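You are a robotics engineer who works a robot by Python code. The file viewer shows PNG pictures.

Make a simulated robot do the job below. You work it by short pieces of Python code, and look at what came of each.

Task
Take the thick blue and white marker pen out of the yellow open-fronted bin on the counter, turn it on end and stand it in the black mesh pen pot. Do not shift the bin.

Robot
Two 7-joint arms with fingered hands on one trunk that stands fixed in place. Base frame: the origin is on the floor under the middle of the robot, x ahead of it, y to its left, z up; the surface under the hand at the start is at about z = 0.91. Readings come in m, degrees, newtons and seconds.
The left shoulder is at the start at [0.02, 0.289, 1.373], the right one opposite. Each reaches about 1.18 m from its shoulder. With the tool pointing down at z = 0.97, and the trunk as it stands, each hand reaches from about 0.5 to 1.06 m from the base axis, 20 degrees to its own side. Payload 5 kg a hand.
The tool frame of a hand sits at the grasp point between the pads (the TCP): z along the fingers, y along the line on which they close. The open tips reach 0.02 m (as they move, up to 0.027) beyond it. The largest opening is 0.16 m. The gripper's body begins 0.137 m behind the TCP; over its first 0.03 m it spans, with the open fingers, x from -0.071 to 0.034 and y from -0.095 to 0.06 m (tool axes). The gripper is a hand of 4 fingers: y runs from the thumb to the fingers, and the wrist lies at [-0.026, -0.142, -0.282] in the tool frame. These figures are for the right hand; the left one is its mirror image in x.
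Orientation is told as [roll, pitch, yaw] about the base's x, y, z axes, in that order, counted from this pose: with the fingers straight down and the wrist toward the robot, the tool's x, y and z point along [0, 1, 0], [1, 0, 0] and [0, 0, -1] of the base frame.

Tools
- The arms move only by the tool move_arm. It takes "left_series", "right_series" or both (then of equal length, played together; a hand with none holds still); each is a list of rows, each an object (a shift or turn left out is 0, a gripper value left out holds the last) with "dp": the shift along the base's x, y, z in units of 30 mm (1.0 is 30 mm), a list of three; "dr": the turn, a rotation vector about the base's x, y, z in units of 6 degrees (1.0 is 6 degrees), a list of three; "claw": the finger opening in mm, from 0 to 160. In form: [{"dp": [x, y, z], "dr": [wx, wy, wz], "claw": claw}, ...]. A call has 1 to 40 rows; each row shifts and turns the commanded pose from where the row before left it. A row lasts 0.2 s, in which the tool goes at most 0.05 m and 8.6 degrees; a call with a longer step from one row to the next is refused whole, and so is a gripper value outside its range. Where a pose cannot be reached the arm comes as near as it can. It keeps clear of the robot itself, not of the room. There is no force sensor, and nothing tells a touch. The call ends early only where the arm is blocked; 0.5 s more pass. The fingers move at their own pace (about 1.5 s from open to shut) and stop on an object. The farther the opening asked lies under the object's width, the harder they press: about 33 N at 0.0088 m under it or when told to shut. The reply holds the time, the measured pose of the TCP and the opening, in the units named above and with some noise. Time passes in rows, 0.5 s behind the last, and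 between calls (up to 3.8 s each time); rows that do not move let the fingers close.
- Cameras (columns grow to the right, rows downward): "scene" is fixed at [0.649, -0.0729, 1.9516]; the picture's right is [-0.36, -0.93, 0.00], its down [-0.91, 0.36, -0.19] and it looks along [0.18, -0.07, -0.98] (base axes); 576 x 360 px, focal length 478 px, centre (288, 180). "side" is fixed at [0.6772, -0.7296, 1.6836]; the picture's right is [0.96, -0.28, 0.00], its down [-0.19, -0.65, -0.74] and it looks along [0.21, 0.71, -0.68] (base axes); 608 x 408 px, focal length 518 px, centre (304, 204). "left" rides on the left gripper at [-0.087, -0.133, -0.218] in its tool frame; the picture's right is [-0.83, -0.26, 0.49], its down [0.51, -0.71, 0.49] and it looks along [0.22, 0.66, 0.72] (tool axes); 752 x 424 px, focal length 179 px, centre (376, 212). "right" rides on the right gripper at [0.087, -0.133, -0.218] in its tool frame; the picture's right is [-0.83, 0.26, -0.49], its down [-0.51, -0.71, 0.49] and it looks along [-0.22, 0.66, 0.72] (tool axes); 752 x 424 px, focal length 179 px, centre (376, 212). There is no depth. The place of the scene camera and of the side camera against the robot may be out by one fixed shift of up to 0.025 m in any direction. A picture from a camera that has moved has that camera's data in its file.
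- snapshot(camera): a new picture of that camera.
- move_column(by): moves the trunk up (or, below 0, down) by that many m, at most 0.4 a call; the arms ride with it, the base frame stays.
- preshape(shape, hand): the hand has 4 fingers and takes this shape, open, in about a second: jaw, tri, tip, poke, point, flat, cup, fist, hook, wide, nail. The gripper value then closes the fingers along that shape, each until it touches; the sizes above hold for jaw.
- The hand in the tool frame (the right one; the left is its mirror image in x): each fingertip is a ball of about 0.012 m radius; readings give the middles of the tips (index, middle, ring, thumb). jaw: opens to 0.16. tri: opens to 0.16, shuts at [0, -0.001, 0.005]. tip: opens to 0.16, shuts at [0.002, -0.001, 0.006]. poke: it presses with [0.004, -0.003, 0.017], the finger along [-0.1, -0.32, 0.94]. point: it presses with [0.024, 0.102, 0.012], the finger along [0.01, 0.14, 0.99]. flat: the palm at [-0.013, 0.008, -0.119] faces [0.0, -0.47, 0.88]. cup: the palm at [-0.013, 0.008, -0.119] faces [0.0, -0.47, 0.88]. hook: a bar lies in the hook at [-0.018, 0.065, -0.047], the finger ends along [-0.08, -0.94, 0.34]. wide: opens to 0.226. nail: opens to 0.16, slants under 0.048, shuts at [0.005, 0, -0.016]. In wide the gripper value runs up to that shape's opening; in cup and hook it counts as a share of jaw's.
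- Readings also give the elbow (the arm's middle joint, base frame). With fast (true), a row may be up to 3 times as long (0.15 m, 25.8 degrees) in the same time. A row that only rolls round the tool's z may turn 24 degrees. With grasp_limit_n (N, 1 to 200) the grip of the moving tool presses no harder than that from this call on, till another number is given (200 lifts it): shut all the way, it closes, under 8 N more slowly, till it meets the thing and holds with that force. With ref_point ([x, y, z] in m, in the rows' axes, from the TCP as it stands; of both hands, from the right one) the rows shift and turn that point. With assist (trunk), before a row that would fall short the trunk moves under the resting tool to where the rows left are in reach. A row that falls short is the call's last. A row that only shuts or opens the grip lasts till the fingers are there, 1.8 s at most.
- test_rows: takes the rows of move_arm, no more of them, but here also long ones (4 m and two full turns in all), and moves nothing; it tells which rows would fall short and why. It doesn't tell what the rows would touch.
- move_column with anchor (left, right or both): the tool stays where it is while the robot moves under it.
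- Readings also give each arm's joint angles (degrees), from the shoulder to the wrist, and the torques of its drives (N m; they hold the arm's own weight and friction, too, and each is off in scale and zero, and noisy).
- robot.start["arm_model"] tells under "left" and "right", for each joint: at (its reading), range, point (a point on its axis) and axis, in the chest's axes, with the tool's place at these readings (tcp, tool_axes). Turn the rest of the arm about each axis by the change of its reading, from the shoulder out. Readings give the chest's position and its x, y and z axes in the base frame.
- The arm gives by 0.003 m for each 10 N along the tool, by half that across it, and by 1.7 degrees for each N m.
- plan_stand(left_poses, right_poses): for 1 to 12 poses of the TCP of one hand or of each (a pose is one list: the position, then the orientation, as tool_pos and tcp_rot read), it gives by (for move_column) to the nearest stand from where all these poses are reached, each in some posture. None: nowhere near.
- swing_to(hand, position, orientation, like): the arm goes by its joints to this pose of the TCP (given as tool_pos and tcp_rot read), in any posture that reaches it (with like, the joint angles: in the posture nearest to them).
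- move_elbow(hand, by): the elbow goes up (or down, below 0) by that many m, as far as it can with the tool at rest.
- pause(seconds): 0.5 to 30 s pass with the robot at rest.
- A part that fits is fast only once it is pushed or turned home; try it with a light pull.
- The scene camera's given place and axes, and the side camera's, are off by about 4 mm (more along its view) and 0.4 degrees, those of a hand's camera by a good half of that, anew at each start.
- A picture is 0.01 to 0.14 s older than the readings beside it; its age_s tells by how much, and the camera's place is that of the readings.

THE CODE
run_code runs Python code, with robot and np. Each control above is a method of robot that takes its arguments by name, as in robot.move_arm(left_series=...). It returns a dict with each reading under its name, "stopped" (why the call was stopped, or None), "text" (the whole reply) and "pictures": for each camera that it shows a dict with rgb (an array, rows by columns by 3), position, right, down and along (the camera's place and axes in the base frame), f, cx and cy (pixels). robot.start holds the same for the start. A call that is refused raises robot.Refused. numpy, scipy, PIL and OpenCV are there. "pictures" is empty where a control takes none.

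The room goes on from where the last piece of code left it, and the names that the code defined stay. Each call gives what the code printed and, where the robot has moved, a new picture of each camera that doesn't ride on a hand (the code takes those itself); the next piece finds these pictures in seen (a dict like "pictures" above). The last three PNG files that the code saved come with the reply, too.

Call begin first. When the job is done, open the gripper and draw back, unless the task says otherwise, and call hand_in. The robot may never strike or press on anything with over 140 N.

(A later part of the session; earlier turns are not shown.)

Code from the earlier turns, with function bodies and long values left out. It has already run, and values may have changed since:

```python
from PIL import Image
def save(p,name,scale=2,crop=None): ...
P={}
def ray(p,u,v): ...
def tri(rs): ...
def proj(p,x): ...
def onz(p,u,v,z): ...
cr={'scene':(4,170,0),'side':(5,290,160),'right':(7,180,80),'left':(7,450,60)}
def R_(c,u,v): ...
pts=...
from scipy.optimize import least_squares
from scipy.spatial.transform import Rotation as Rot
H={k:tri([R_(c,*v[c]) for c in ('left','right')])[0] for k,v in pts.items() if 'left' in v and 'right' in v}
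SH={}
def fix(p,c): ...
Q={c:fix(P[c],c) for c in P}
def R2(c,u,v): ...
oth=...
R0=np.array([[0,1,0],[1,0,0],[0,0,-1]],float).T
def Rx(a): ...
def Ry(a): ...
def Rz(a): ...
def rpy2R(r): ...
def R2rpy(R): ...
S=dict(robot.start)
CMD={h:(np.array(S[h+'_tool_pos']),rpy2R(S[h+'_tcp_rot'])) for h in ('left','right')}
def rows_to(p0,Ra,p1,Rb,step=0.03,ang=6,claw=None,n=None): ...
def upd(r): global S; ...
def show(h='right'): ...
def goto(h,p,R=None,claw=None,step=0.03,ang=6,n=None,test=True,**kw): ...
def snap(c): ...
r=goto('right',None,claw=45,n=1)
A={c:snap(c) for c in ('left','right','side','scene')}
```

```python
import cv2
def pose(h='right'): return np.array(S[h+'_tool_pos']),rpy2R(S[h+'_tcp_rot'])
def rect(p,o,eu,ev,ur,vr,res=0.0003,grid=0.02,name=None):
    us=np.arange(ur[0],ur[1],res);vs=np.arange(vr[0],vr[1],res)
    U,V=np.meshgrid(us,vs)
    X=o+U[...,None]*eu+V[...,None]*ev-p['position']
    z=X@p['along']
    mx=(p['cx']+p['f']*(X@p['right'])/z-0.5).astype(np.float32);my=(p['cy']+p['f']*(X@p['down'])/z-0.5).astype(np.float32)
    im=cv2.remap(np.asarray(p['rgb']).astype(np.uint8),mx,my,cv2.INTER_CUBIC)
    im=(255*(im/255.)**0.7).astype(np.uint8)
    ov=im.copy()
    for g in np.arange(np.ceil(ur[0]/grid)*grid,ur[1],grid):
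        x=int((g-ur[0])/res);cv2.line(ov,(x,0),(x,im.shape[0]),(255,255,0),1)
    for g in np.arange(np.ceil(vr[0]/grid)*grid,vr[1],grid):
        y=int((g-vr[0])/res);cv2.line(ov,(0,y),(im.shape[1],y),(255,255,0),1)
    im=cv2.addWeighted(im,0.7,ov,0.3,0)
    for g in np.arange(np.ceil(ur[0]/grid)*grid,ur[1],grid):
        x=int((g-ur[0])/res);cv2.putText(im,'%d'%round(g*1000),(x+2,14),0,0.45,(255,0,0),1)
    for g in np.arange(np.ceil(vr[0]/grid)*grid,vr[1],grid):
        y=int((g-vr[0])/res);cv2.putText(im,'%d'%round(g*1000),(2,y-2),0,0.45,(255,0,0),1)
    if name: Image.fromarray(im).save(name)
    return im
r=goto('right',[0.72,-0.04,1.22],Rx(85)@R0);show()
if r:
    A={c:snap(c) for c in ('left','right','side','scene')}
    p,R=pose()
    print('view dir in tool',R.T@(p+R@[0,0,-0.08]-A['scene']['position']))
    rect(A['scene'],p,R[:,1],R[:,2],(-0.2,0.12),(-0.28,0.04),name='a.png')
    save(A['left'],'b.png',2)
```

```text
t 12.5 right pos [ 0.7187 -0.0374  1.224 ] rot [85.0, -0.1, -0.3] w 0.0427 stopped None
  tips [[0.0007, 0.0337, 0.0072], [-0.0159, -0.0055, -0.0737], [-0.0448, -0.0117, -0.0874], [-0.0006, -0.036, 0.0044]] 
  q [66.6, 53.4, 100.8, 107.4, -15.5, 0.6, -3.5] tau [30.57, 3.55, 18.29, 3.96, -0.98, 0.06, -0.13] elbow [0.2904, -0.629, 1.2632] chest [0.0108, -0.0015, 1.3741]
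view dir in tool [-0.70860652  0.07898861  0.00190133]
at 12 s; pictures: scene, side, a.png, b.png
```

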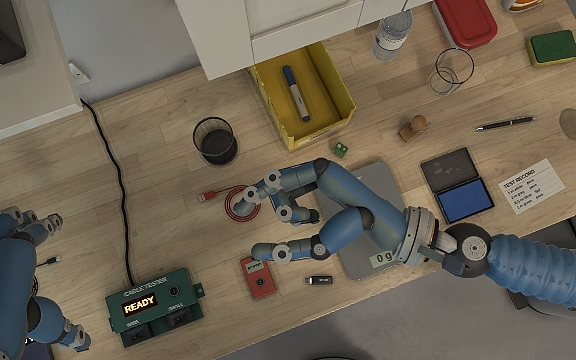

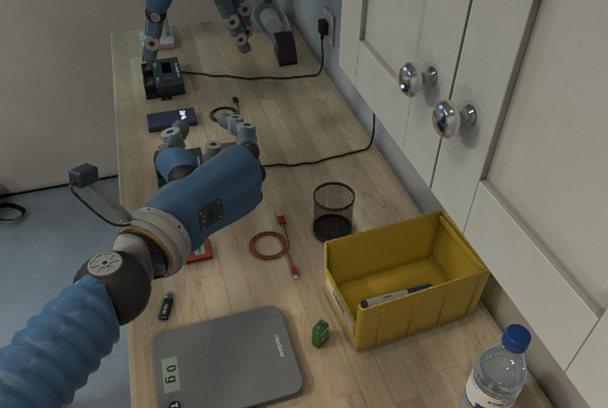

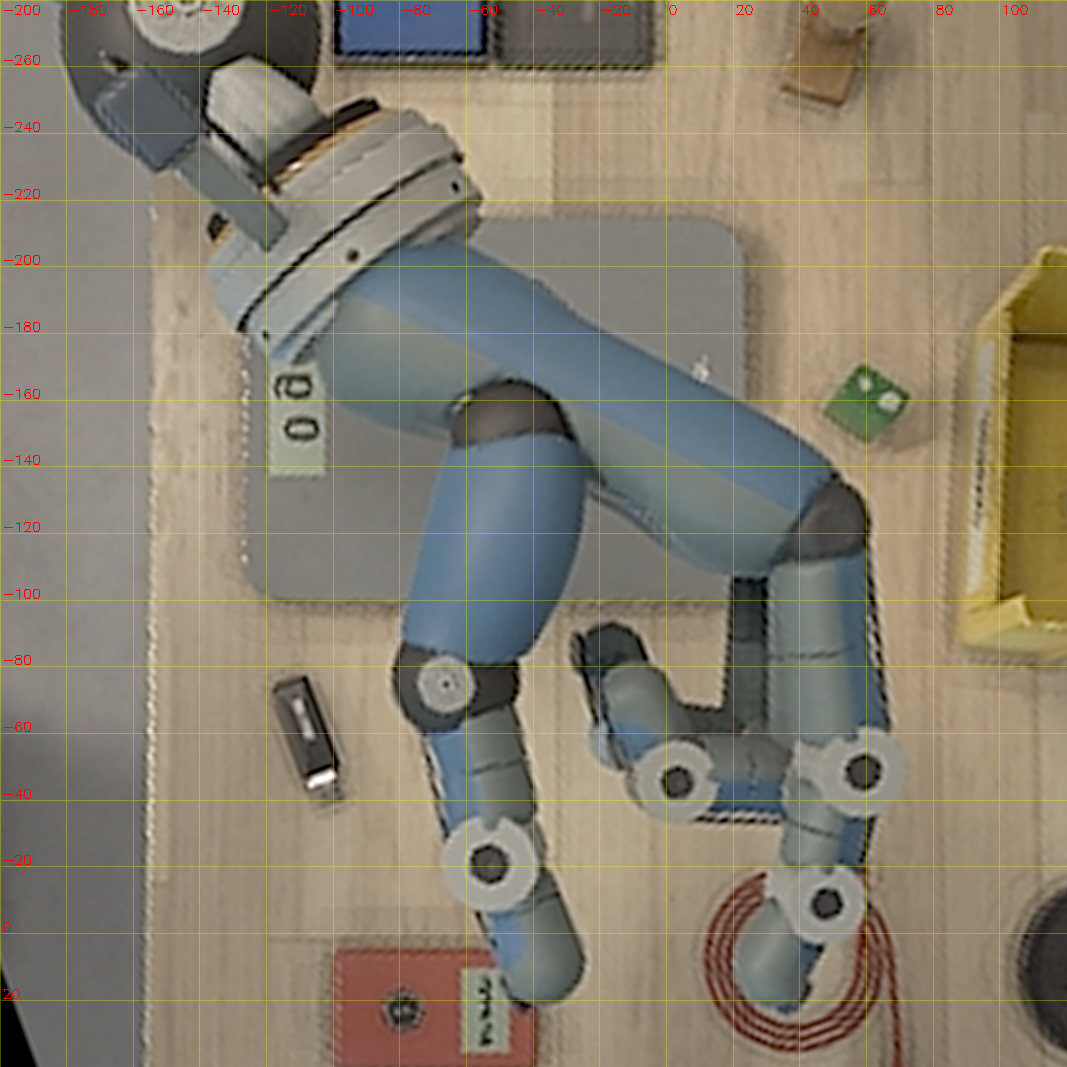

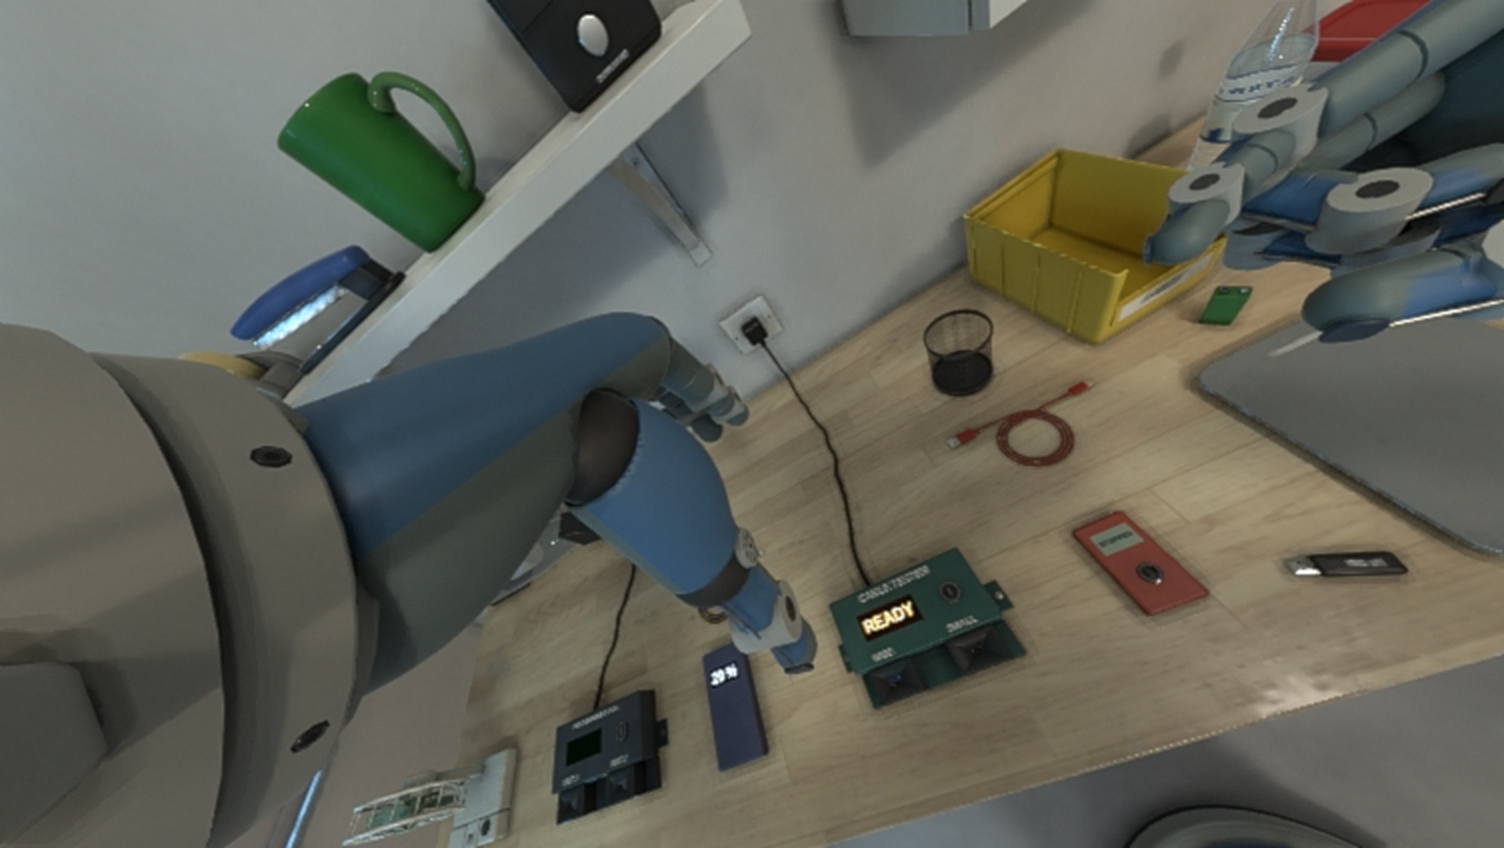

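```python
VIEWS=[]
def view():
    A={c:snap(c) for c in ('left','side','scene')}
    p,R=pose();VIEWS.append((A,p,R,S['right_grip_width'],np.array(S['right_fingertips'])));return A,p,R
view()
Rb=Rx(85)@R0
for i,ang in enumerate((-45,45)):
    R=Ry(ang)@Rb
    r=goto('right',[0.70,-0.04,1.25],R);show()
    if r:
        A,p,R=view()
        v=p+R@[0,0,-0.08]-A['scene']['position'];v/=np.linalg.norm(v)
        print('view dir in tool',R.T@v)
        eu=np.cross(v,R[:,2]);eu/=np.linalg.norm(eu)
        print('eu in tool',R.T@eu)
        rect(A['scene'],p,eu,R[:,2],(-0.16,0.12),(-0.24,0.04),name='ab'[i]+'.png')
```

```text
t 14.5 right pos [ 0.6981 -0.0397  1.2545] rot [85.0, -45.2, -0.1] w 0.0427 stopped None
  tips [[0.0007, 0.0337, 0.0072], [-0.0159, -0.0055, -0.0737], [-0.0448, -0.0117, -0.0874], [-0.0006, -0.036, 0.0044]] 
  q [30.9, 34.1, 147.3, 99.5, -27.3, -24.5, -49.9] tau [28.46, 5.23, 13.75, 14.1, 2.63, -1.31, -0.1] elbow [0.2445, -0.5229, 1.0635] chest [0.0105, -0.001, 1.3744]
view dir in tool [-0.76141949 -0.64776669 -0.02527203]
eu in tool [-6.47973643e-01  7.61662759e-01  2.70871368e-18]
t 18.3 right pos [ 0.6984 -0.0382  1.2532] rot [84.8, 45.4, -0.3] w 0.0427 stopped None
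  tips [[0.0007, 0.0337, 0.0072], [-0.0159, -0.0055, -0.0737], [-0.0448, -0.0117, -0.0874], [-0.0006, -0.036, 0.0044]] 
  q [126.9, 40.4, 36.9, 107.2, 29.1, -15.0, 20.9] tau [30.84, -2.43, 14.11, -9.76, 0.96, -1.81, -0.18] elbow [0.3198, -0.5618, 1.5636] chest [0.0108, -0.0008, 1.3727]
view dir in tool [-0.63391911  0.77276046 -0.03142988]
eu in tool [7.73142423e-01 6.34232445e-01 1.11938493e-17]
at 18 s; pictures: scene, side, a.png, b.png
```

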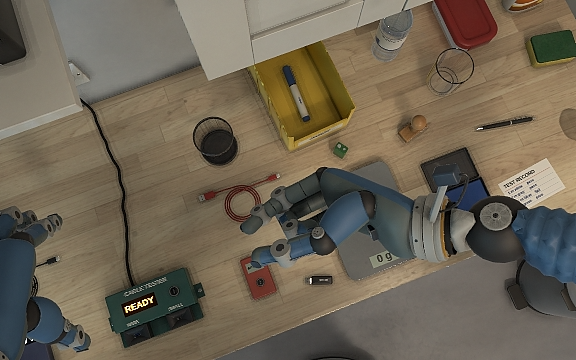

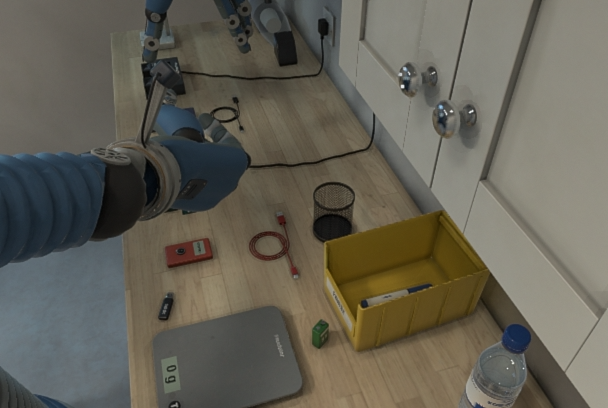

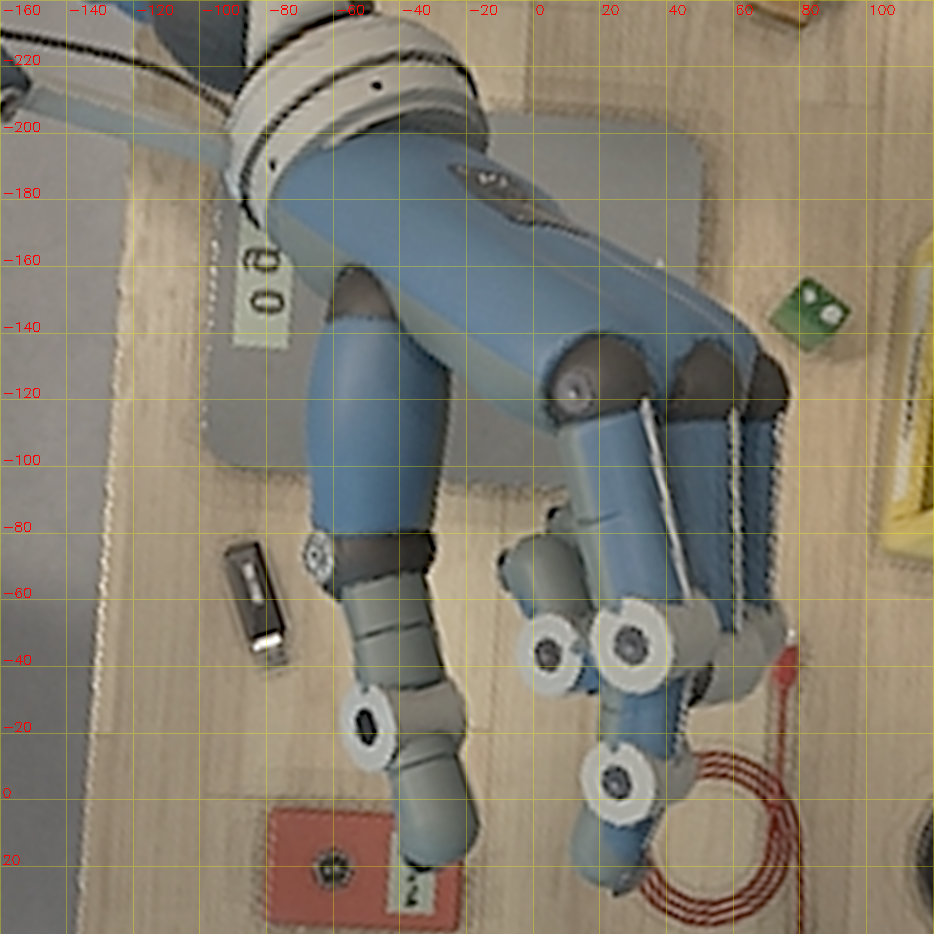

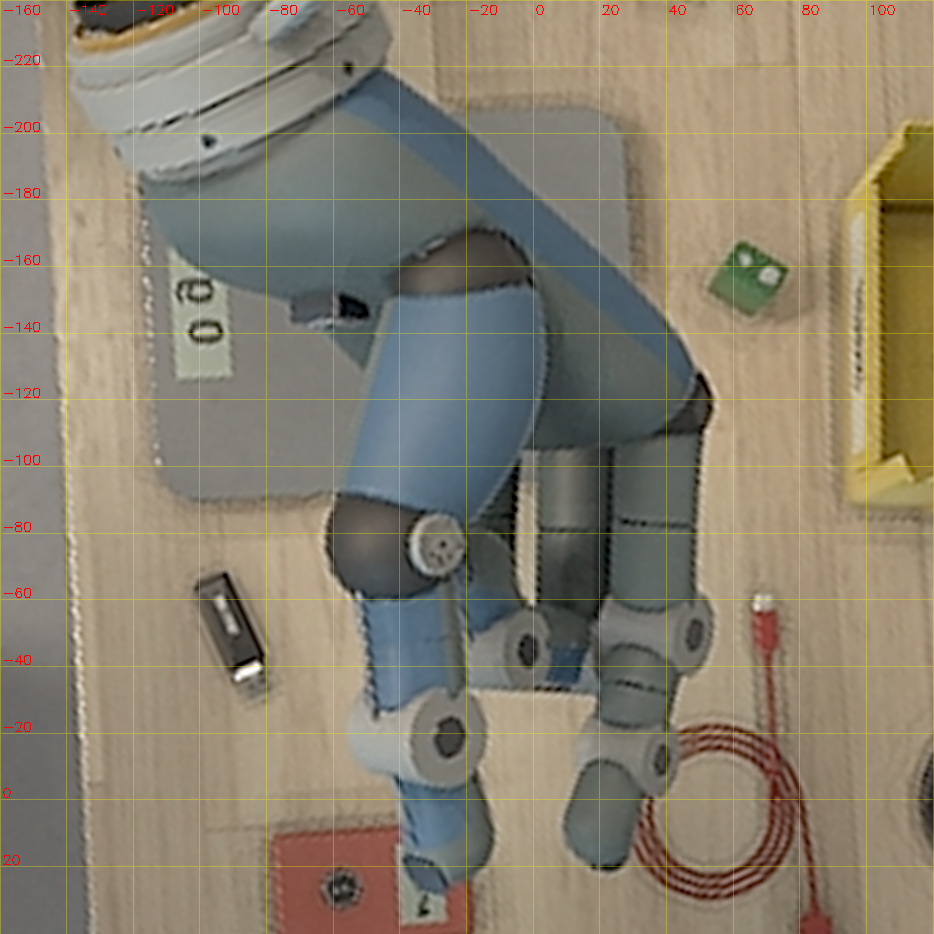

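```python
def hand_model(w=0.043):
    d=(w-0.043)/2
    J={'tt':([-0.0006,-0.036-d,0.0044],0.0135),'td':([0,-0.052-0.85*d,-0.021],0.0185),'tk':([0.001,-0.065-0.45*d,-0.075],0.0175),'tm':([0.010,-0.052-0.2*d,-0.115],0.023),'tb':([0.017,-0.045,-0.148],0.02),
     'it':([0.0007,0.0337+d,0.0072],0.013),'id':([0.003,0.045+0.85*d,-0.008],0.016),'ip':([0.007,0.054+0.55*d,-0.048],0.0175),'ib':([0.018,0.041,-0.123],0.017),
     'mb':([-0.022,0.047,-0.123],0.017),'mp':([-0.019,0.046,-0.046],0.0175),'md':([-0.017,0.003,-0.045],0.016),'mt':([-0.016,-0.0055,-0.074],0.013),
     'rb':([-0.056,0.040,-0.123],0.017),'rp':([-0.049,0.038,-0.050],0.0175),'rd':([-0.046,-0.004,-0.058],0.016),'rt':([-0.045,-0.012,-0.087],0.013),
     'p1':([0.012,0.015,-0.132],0.024),'p2':([-0.052,0.015,-0.132],0.024),'p3':([-0.005,-0.075,-0.18],0.032),'p4':([-0.045,-0.075,-0.18],0.032),
     'fl':([-0.026,-0.095,-0.212],0.05),'wr':([-0.026,-0.142,-0.282],0.048),'cam':([0.087,-0.133,-0.218],0.025)}
    L=[('tt','td',0.0135),('td','tk',0.014),('tk','tm',None),('tm','tb',None),('it','id',0.012),('id','ip',0.012),('ip','ib',0.014),('mb','mp',0.014),('mp','md',0.012),('md','mt',0.012),('rb','rp',0.014),('rp','rd',0.012),('rd','rt',0.012),('p1','p3',None),('p2','p4',None),('p1','p2',None),('fl','wr',None)]
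    C=[];Rr=[];N=[]
    for k,(c,r) in J.items(): C.append(c);Rr.append(r);N.append(k)
    for a,b,r in L:
        for t in (0.25,0.5,0.75):
            C.append((1-t)*np.array(J[a][0])+t*np.array(J[b][0]));Rr.append(r if r else (1-t)*J[a][1]+t*J[b][1]);N.append(a+'-'+b)
    return np.array(C),np.array(Rr),N
def overlay(pic,p,R,w,crop,scale=5,extra=None):
    im=np.array(Image.fromarray(np.asarray(pic['rgb']).astype(np.uint8)).crop(crop).resize(((crop[2]-crop[0])*scale,(crop[3]-crop[1])*scale),Image.LANCZOS))
    im=(255*(im/255.)**0.7).astype(np.uint8)
    C,Rr,N=hand_model(w);m=np.zeros(im.shape[:2],np.uint8)
    for c,r in zip(C,Rr):
        X=p+R@c;z=(X-pic['position'])@pic['along']
        if z<0.05: continue
        uv=(proj(pic,X)-crop[:2])*scale
        cv2.circle(m,(int(uv[0]),int(uv[1])),int(r*pic['f']/z*scale),255,-1)
    cs,_=cv2.findContours(m,cv2.RETR_LIST,cv2.CHAIN_APPROX_NONE);cv2.drawContours(im,cs,-1,(255,0,0),1)
    return im
for i,(A,p,R,w,t) in enumerate(VIEWS):
    Image.fromarray(overlay(A['scene'],p,R,w,(225,125,525,305),4)).save('abc'[i]+'.png')
```

```text
at 18 s; pictures: a.png, b.png, c.png
```

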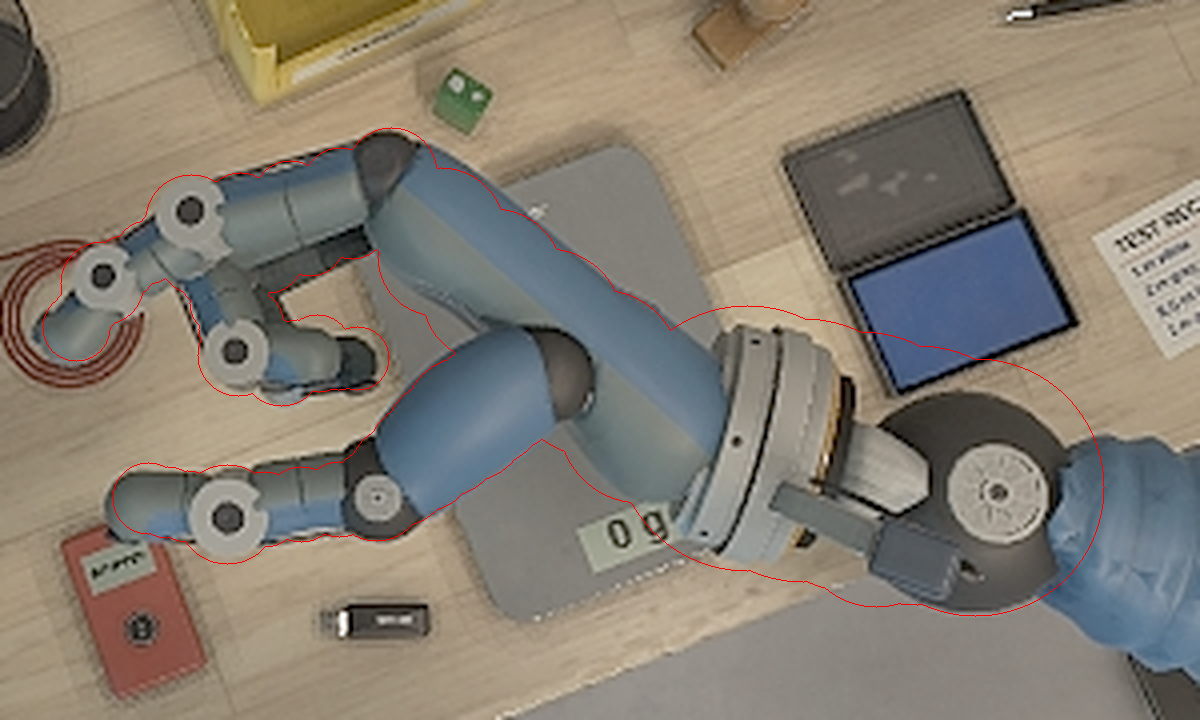

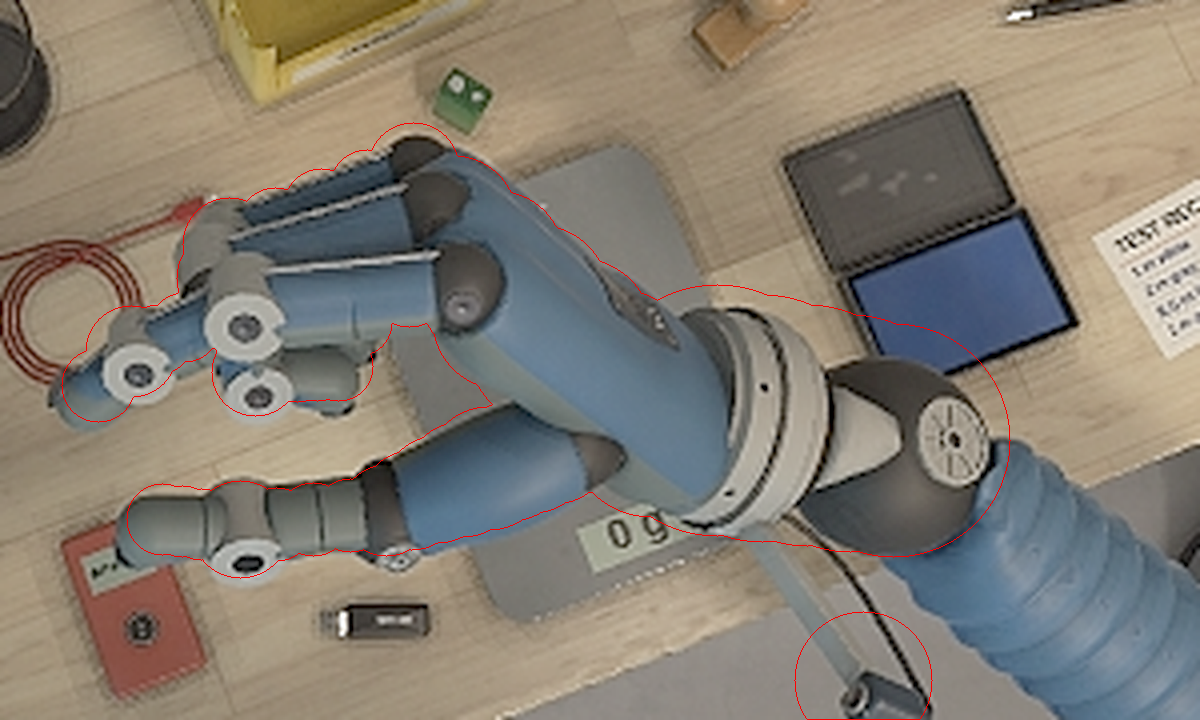

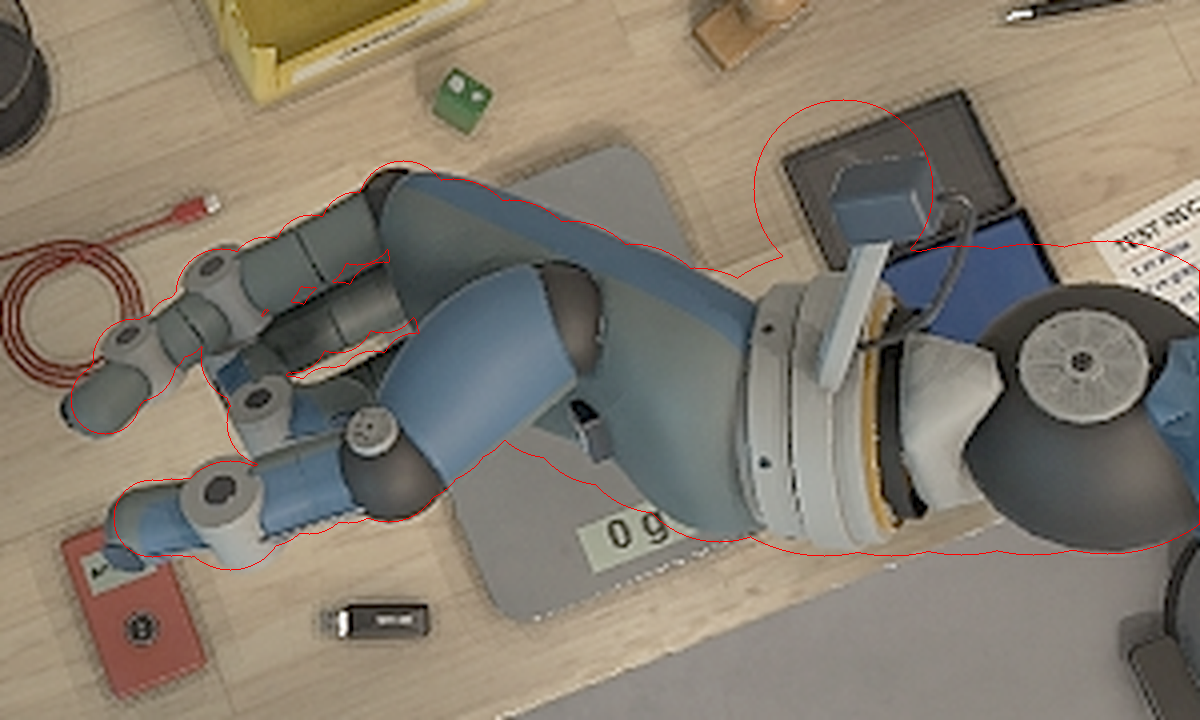

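```python
r=goto('right',[0.70,-0.04,1.25],Rx(87)@R0,claw=54);
ims=[]
for shp,cl in (('tip',54),('tip',20),('nail',40),('nail',18)):
    if S['right_shape']!=shp: upd(robot.preshape(shape=shp,hand='right'))
    goto('right',None,claw=cl,n=1);show()
    A,p,R=view()
    ims.append(rect(A['scene'],p,R[:,1],R[:,2],(-0.1,0.1),(-0.14,0.04)))
Image.fromarray(np.vstack([np.hstack(ims[:2]),np.hstack(ims[2:])])).save('a.png')
```

```text
t 20.8 right pos [ 0.6983 -0.0378  1.2537] rot [86.9, 0.0, -0.3] w 0.0546 stopped None
  tips [[0.0013, 0.0376, 0.0055], [-0.0159, -0.0055, -0.0737], [-0.0448, -0.0117, -0.0874], [0.0011, -0.0403, 0.0042]] 
  q [67.1, 55.5, 102.1, 111.7, -0.4, 2.3, -16.2] tau [29.52, 3.95, 19.8, 4.89, -1.27, -2.21, -0.22] elbow [0.2817, -0.6392, 1.2688] chest [0.0109, -0.0021, 1.3725]
t 22.3 right pos [ 0.6982 -0.0376  1.2535] rot [86.9, 0.0, -0.2] w 0.0206 stopped None
  tips [[0.0033, 0.0198, 0.0058], [-0.0159, -0.0055, -0.0737], [-0.0448, -0.0117, -0.0874], [0.0002, -0.0207, 0.0042]] 
  q [66.9, 55.4, 102.2, 111.7, -0.4, 2.3, -16.2] tau [28.62, 4.34, 18.22, 4.89, -0.91, -2.07, -0.22] elbow [0.2817, -0.6392, 1.2688] chest [0.0109, -0.0021, 1.3725]
t 26.3 right pos [ 0.6982 -0.0376  1.2536] rot [86.9, 0.0, -0.2] w 0.0368 stopped None
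  tips [[0.0035, 0.0317, -0.0142], [-0.0159, -0.0056, -0.074], [-0.0448, -0.0117, -0.0874], [0.0027, -0.0336, -0.0172]] 
  q [66.9, 55.4, 102.2, 111.7, -0.4, 2.3, -16.2] tau [28.18, 4.62, 18.47, 4.96, -1.19, -2.12, -0.08] elbow [0.2817, -0.6392, 1.2688] chest [0.0109, -0.0021, 1.3725]
t 27.8 right pos [ 0.6982 -0.0376  1.2536] rot [86.9, 0.0, -0.2] w 0.0184 stopped None
  tips [[0.006, 0.0205, -0.015], [-0.0159, -0.0056, -0.074], [-0.0448, -0.0117, -0.0874], [0.003, -0.0234, -0.0184]] 
  q [66.9, 55.4, 102.2, 111.7, -0.4, 2.3, -16.2] tau [27.97, 4.48, 18.16, 4.3, -1.15, -1.9, -0.26] elbow [0.2817, -0.6392, 1.2688] chest [0.0109, -0.0021, 1.3725]
at 28 s; pictures: scene, side, a.png
```

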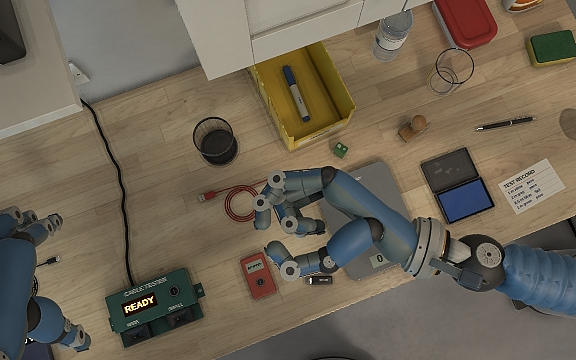

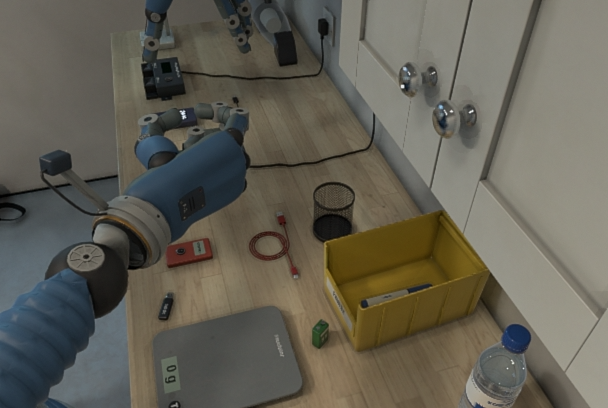

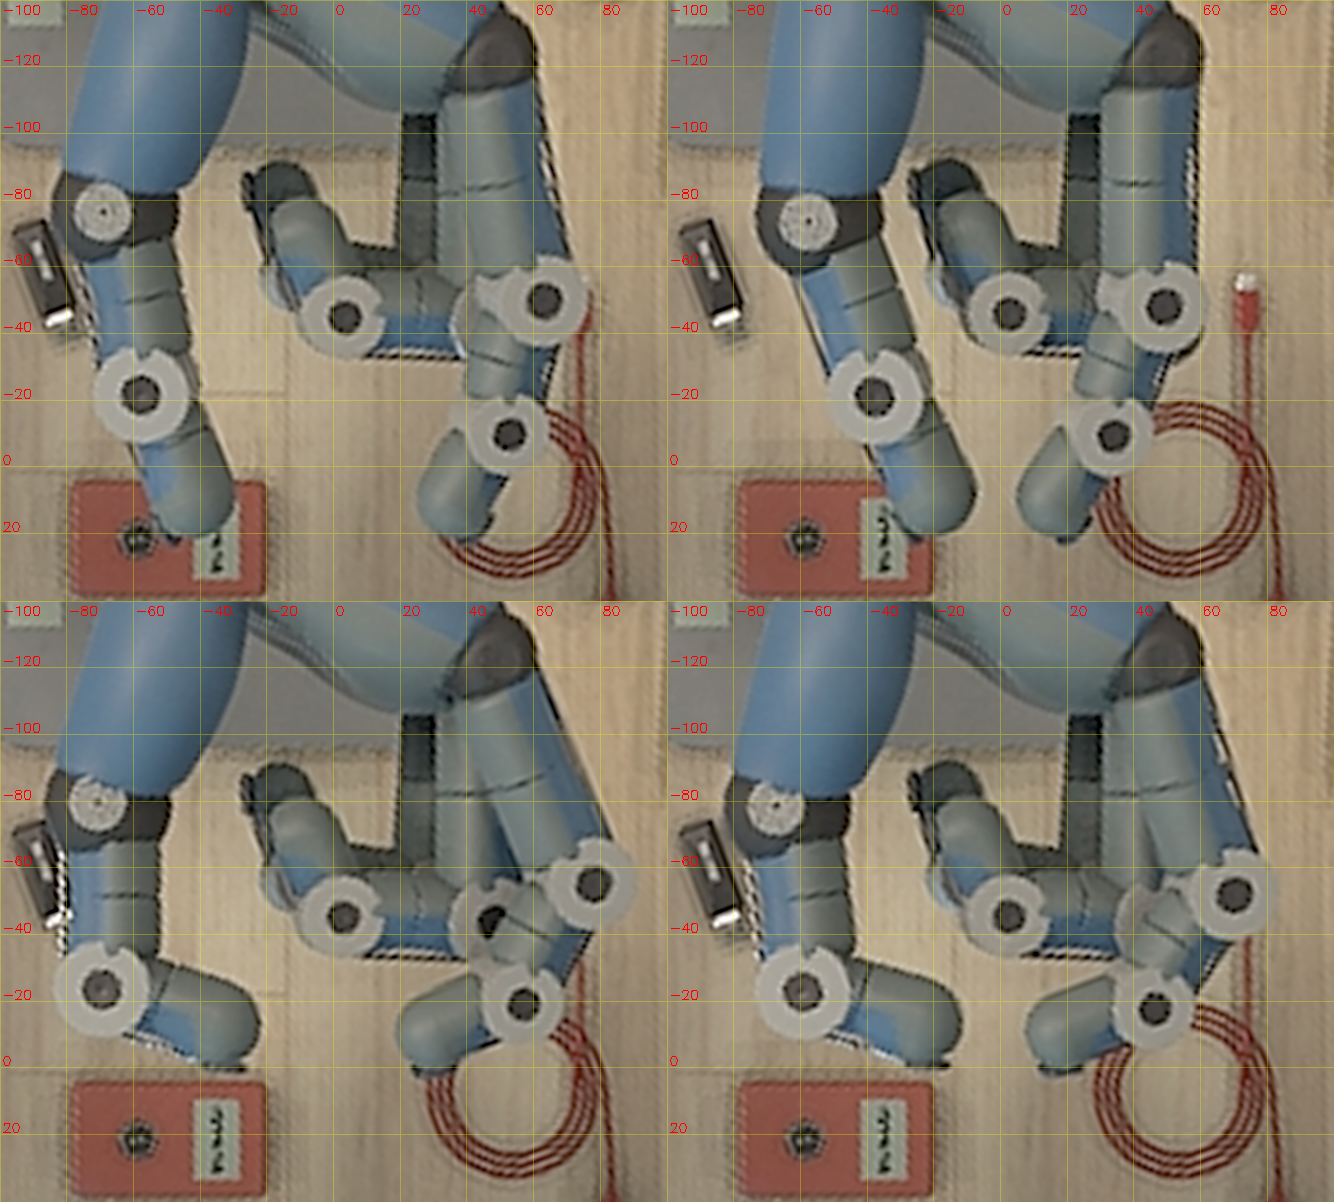

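```python
upd(robot.preshape(shape='tip',hand='right'))
goto('right',None,claw=54,n=1)
ZC=0.912
BIN=dict(c=np.array([0.999,-0.2168]),yaw=3.6,L=0.231,W=0.146,top=1.037,lip=0.983,t=0.004,floor=0.916)
def boxd(P_,lo,hi):
    lo=np.array(lo);hi=np.array(hi);q=np.maximum(lo-P_,P_-hi)
    return np.linalg.norm(np.maximum(q,0),axis=1)+np.minimum(q.max(1),0)
def cyld(P_,c,r,z0,z1):
    q=np.stack([np.linalg.norm(P_[:,:2]-c,axis=1)-r,np.maximum(z0-P_[:,2],P_[:,2]-z1)],1)
    return np.linalg.norm(np.maximum(q,0),axis=1)+np.minimum(q.max(1),0)
POT=dict(c=np.array([0.941,-0.014]),r=0.041,top=1.011)
def envd(X):
    B=BIN;Y=(X-[*B['c'],0])@Rz(B['yaw']);l=B['L']/2;w=B['W']/2;t=B['t']
    D={'wallL':boxd(Y,[-l,w-t,ZC],[l,w,B['top']]),'wallR':boxd(Y,[-l,-w,ZC],[l,-w+t,B['top']]),'back':boxd(Y,[l-0.012,-w,ZC],[l,w,B['top']]),
    'lip':boxd(Y,[-l,-w,ZC],[-l+t,w,B['lip']]),'flL':boxd(Y,[-l,w-0.013,ZC],[-l+t,w,B['top']]),'flR':boxd(Y,[-l,-w,ZC],[-l+t,-w+0.013,B['top']]),
    'cab':boxd(X,[0.922,-0.7,1.302],[1.2,-0.045,2]),'knob':np.minimum(*[np.linalg.norm(X-[0.9,y,1.424],axis=1)-0.022 for y in(-0.383,-0.312)]),
    'pot':cyld(X,POT['c'],POT['r'],ZC,POT['top']),'bottle':cyld(X,[1.032,-0.445],0.035,ZC,1.135),'glass':cyld(X,[0.908,-0.538],0.04,ZC,1.005),'batt':cyld(X,[0.839,-0.257],0.017,ZC,0.963),
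    'shelf':boxd(X,[0.95,0.08,1.15],[1.2,0.9,1.5]),'counter':X[:,2]-ZC}
    return D
def clear(p,R,w=0.054,hand='right',skip=()):
    C,Rr,N=hand_model(w)
    if hand=='left': C=C*[-1,1,1]
    X=np.array(p)+C@R.T;out={}
    for k,d in envd(X).items():
        if k in skip: continue
        d=d-Rr;i=d.argmin();out[k]=(round(float(d[i]),4),N[i])
    return out
def pathclear(p0,Ra,p1,Rb,w=0.054,n=25,hand='right',lim=0.05):
    best={};rv=Rot.from_matrix(Rb@Ra.T).as_rotvec()
    for t in np.linspace(0,1,n):
        o=clear((1-t)*np.array(p0)+t*np.array(p1),Rot.from_rotvec(rv*t).as_matrix()@Ra,w,hand)
        for k,v in o.items():
            if k not in best or v[0]<best[k][0]: best[k]=(*v,round(float(t),2))
    return {k:v for k,v in best.items() if v[0]<lim}
goto('right',[0.72,-0.25,1.18],Ry(-15)@R0);show()
upd(robot.move_column(by=-0.12,anchor='both'));show();show('left')
p1=np.array([0.87,-0.33,1.10]);R1=Ry(-15)@R0
print(pathclear(*CMD['right'],p1,R1,lim=0.08))
```

```text
t 35.1 right pos [ 0.7168 -0.2466  1.1825] rot [0.1, -15.0, 0.1] w 0.0537 stopped None
  tips [[-0.0006, 0.0401, 0.006], [-0.0152, -0.0059, -0.0729], [-0.0448, -0.0117, -0.0874], [-0.0001, -0.0419, 0.0049]] 
  q [148.6, 24.3, 19.5, 121.9, 42.7, 33.3, -59.7] tau [28.11, -2.61, 8.28, -14.91, -3.26, 2.84, 0.06] elbow [0.2627, -0.4605, 1.7085] chest [0.0104, -0.0012, 1.372]
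t 37.5 right pos [ 0.7177 -0.246   1.1846] rot [0.2, -15.0, 0.0] w 0.0537 stopped None
  tips [[-0.0006, 0.0401, 0.006], [-0.0152, -0.0059, -0.0729], [-0.0448, -0.0117, -0.0874], [-0.0001, -0.0419, 0.0049]] 
  q [163.7, 11.5, 10.3, 117.4, 67.3, 14.7, -73.5] tau [24.3, -1.18, 5.35, -19.66, -1.77, 1.45, 0.21] elbow [0.1752, -0.3754, 1.6661] chest [0.0088, -0.0004, 1.2537]
t 37.5 left pos [0.7482 0.2615 1.2116] rot [0.1, 0.1, 0.1] w 0.1594 stopped None
  tips [[-0.0108, 0.0914, 0.0049], [0.019, 0.0924, 0.0052], [0.0479, 0.093, 0.0003], [-0.0001, -0.0931, 0.0032]] 
  q [158.8, -0.2, 0.1, 96.4, 0.0, -25.1, 0.3] tau [32.09, 5.1, 1.91, -26.75, -0.28, 4.75, 0.11] elbow [0.2157, 0.2861, 1.6588] chest [0.0088, -0.0004, 1.2537]
{'wallR': (0.0613, 'it', 1.0), 'flR': (0.0628, 'it', 1.0), 'cab': (0.0638, 'mb', 1.0)}
at 37 s; pictures: scene, side
```

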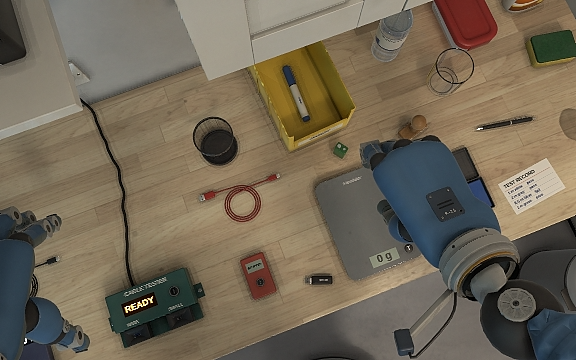

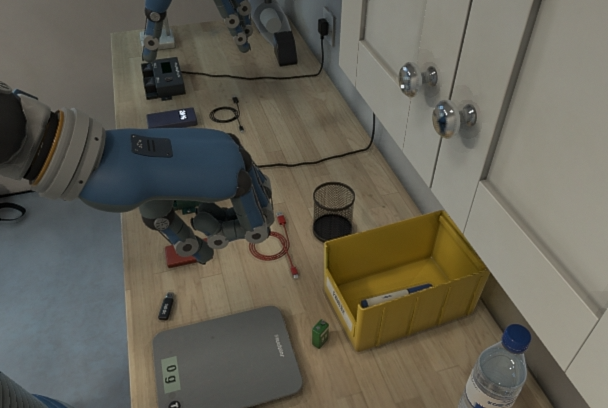

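```python
def safe(p,R=None,w=0.054,minc=0.015,**kw):
    if R is None: R=CMD['right'][1]
    c=pathclear(*CMD['right'],p,R,w,lim=0.04);print('clear',c)
    if c and min(v[0] for v in c.values())<minc:
        print('NOT MOVED: clearance');return None
    return goto('right',p,R,**kw)
CV=[]
for i,(p,R) in enumerate([([0.89,-0.35,1.085],Ry(-8)@Rz(-12)@R0),([0.89,-0.42,1.075],Ry(-15)@Rz(5)@R0)]):
    r=safe(p,R,step=0.025)
    if r:
        upd(robot.pause(seconds=0.5));show()
        c=snap('right');CV.append(c);print(c['position'])
        save(c,'ab'[i]+'.png',4,(120,60,460,340))
```

```text
clear {}
t 41.0 right pos [ 0.8887 -0.3471  1.0866] rot [2.0, -7.9, -12.1] w 0.0537 stopped None
  tips [[-0.0006, 0.0401, 0.006], [-0.0152, -0.0059, -0.0729], [-0.0448, -0.0117, -0.0874], [-0.0001, -0.0419, 0.0049]] 
  q [134.4, -13.7, -24.5, 84.5, 69.7, -18.6, -45.6] tau [37.64, 2.07, -6.78, -19.19, 1.62, 3.53, 0.03] elbow [0.3559, -0.1952, 1.5418] chest [0.0098, 0.0003, 1.2528]
[ 0.7464 -0.2355  1.2857]
clear {}
t 43.7 right pos [ 0.8894 -0.4161  1.077 ] rot [-1.0, -15.2, 5.1] w 0.0537 stopped None
  tips [[-0.0006, 0.0401, 0.006], [-0.0152, -0.0059, -0.0729], [-0.0448, -0.0117, -0.0874], [-0.0001, -0.0419, 0.0049]] 
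  q [138.6, 21.1, 2.1, 86.5, 69.6, -2.5, -94.5] tau [35.49, -7.21, 6.04, -19.81, 0.08, -0.71, 0.1] elbow [0.3226, -0.4488, 1.5432] chest [0.0103, -0.0018, 1.2521]
[ 0.6966 -0.3424  1.2493]
at 44 s; pictures: scene, side, a.png, b.png
```

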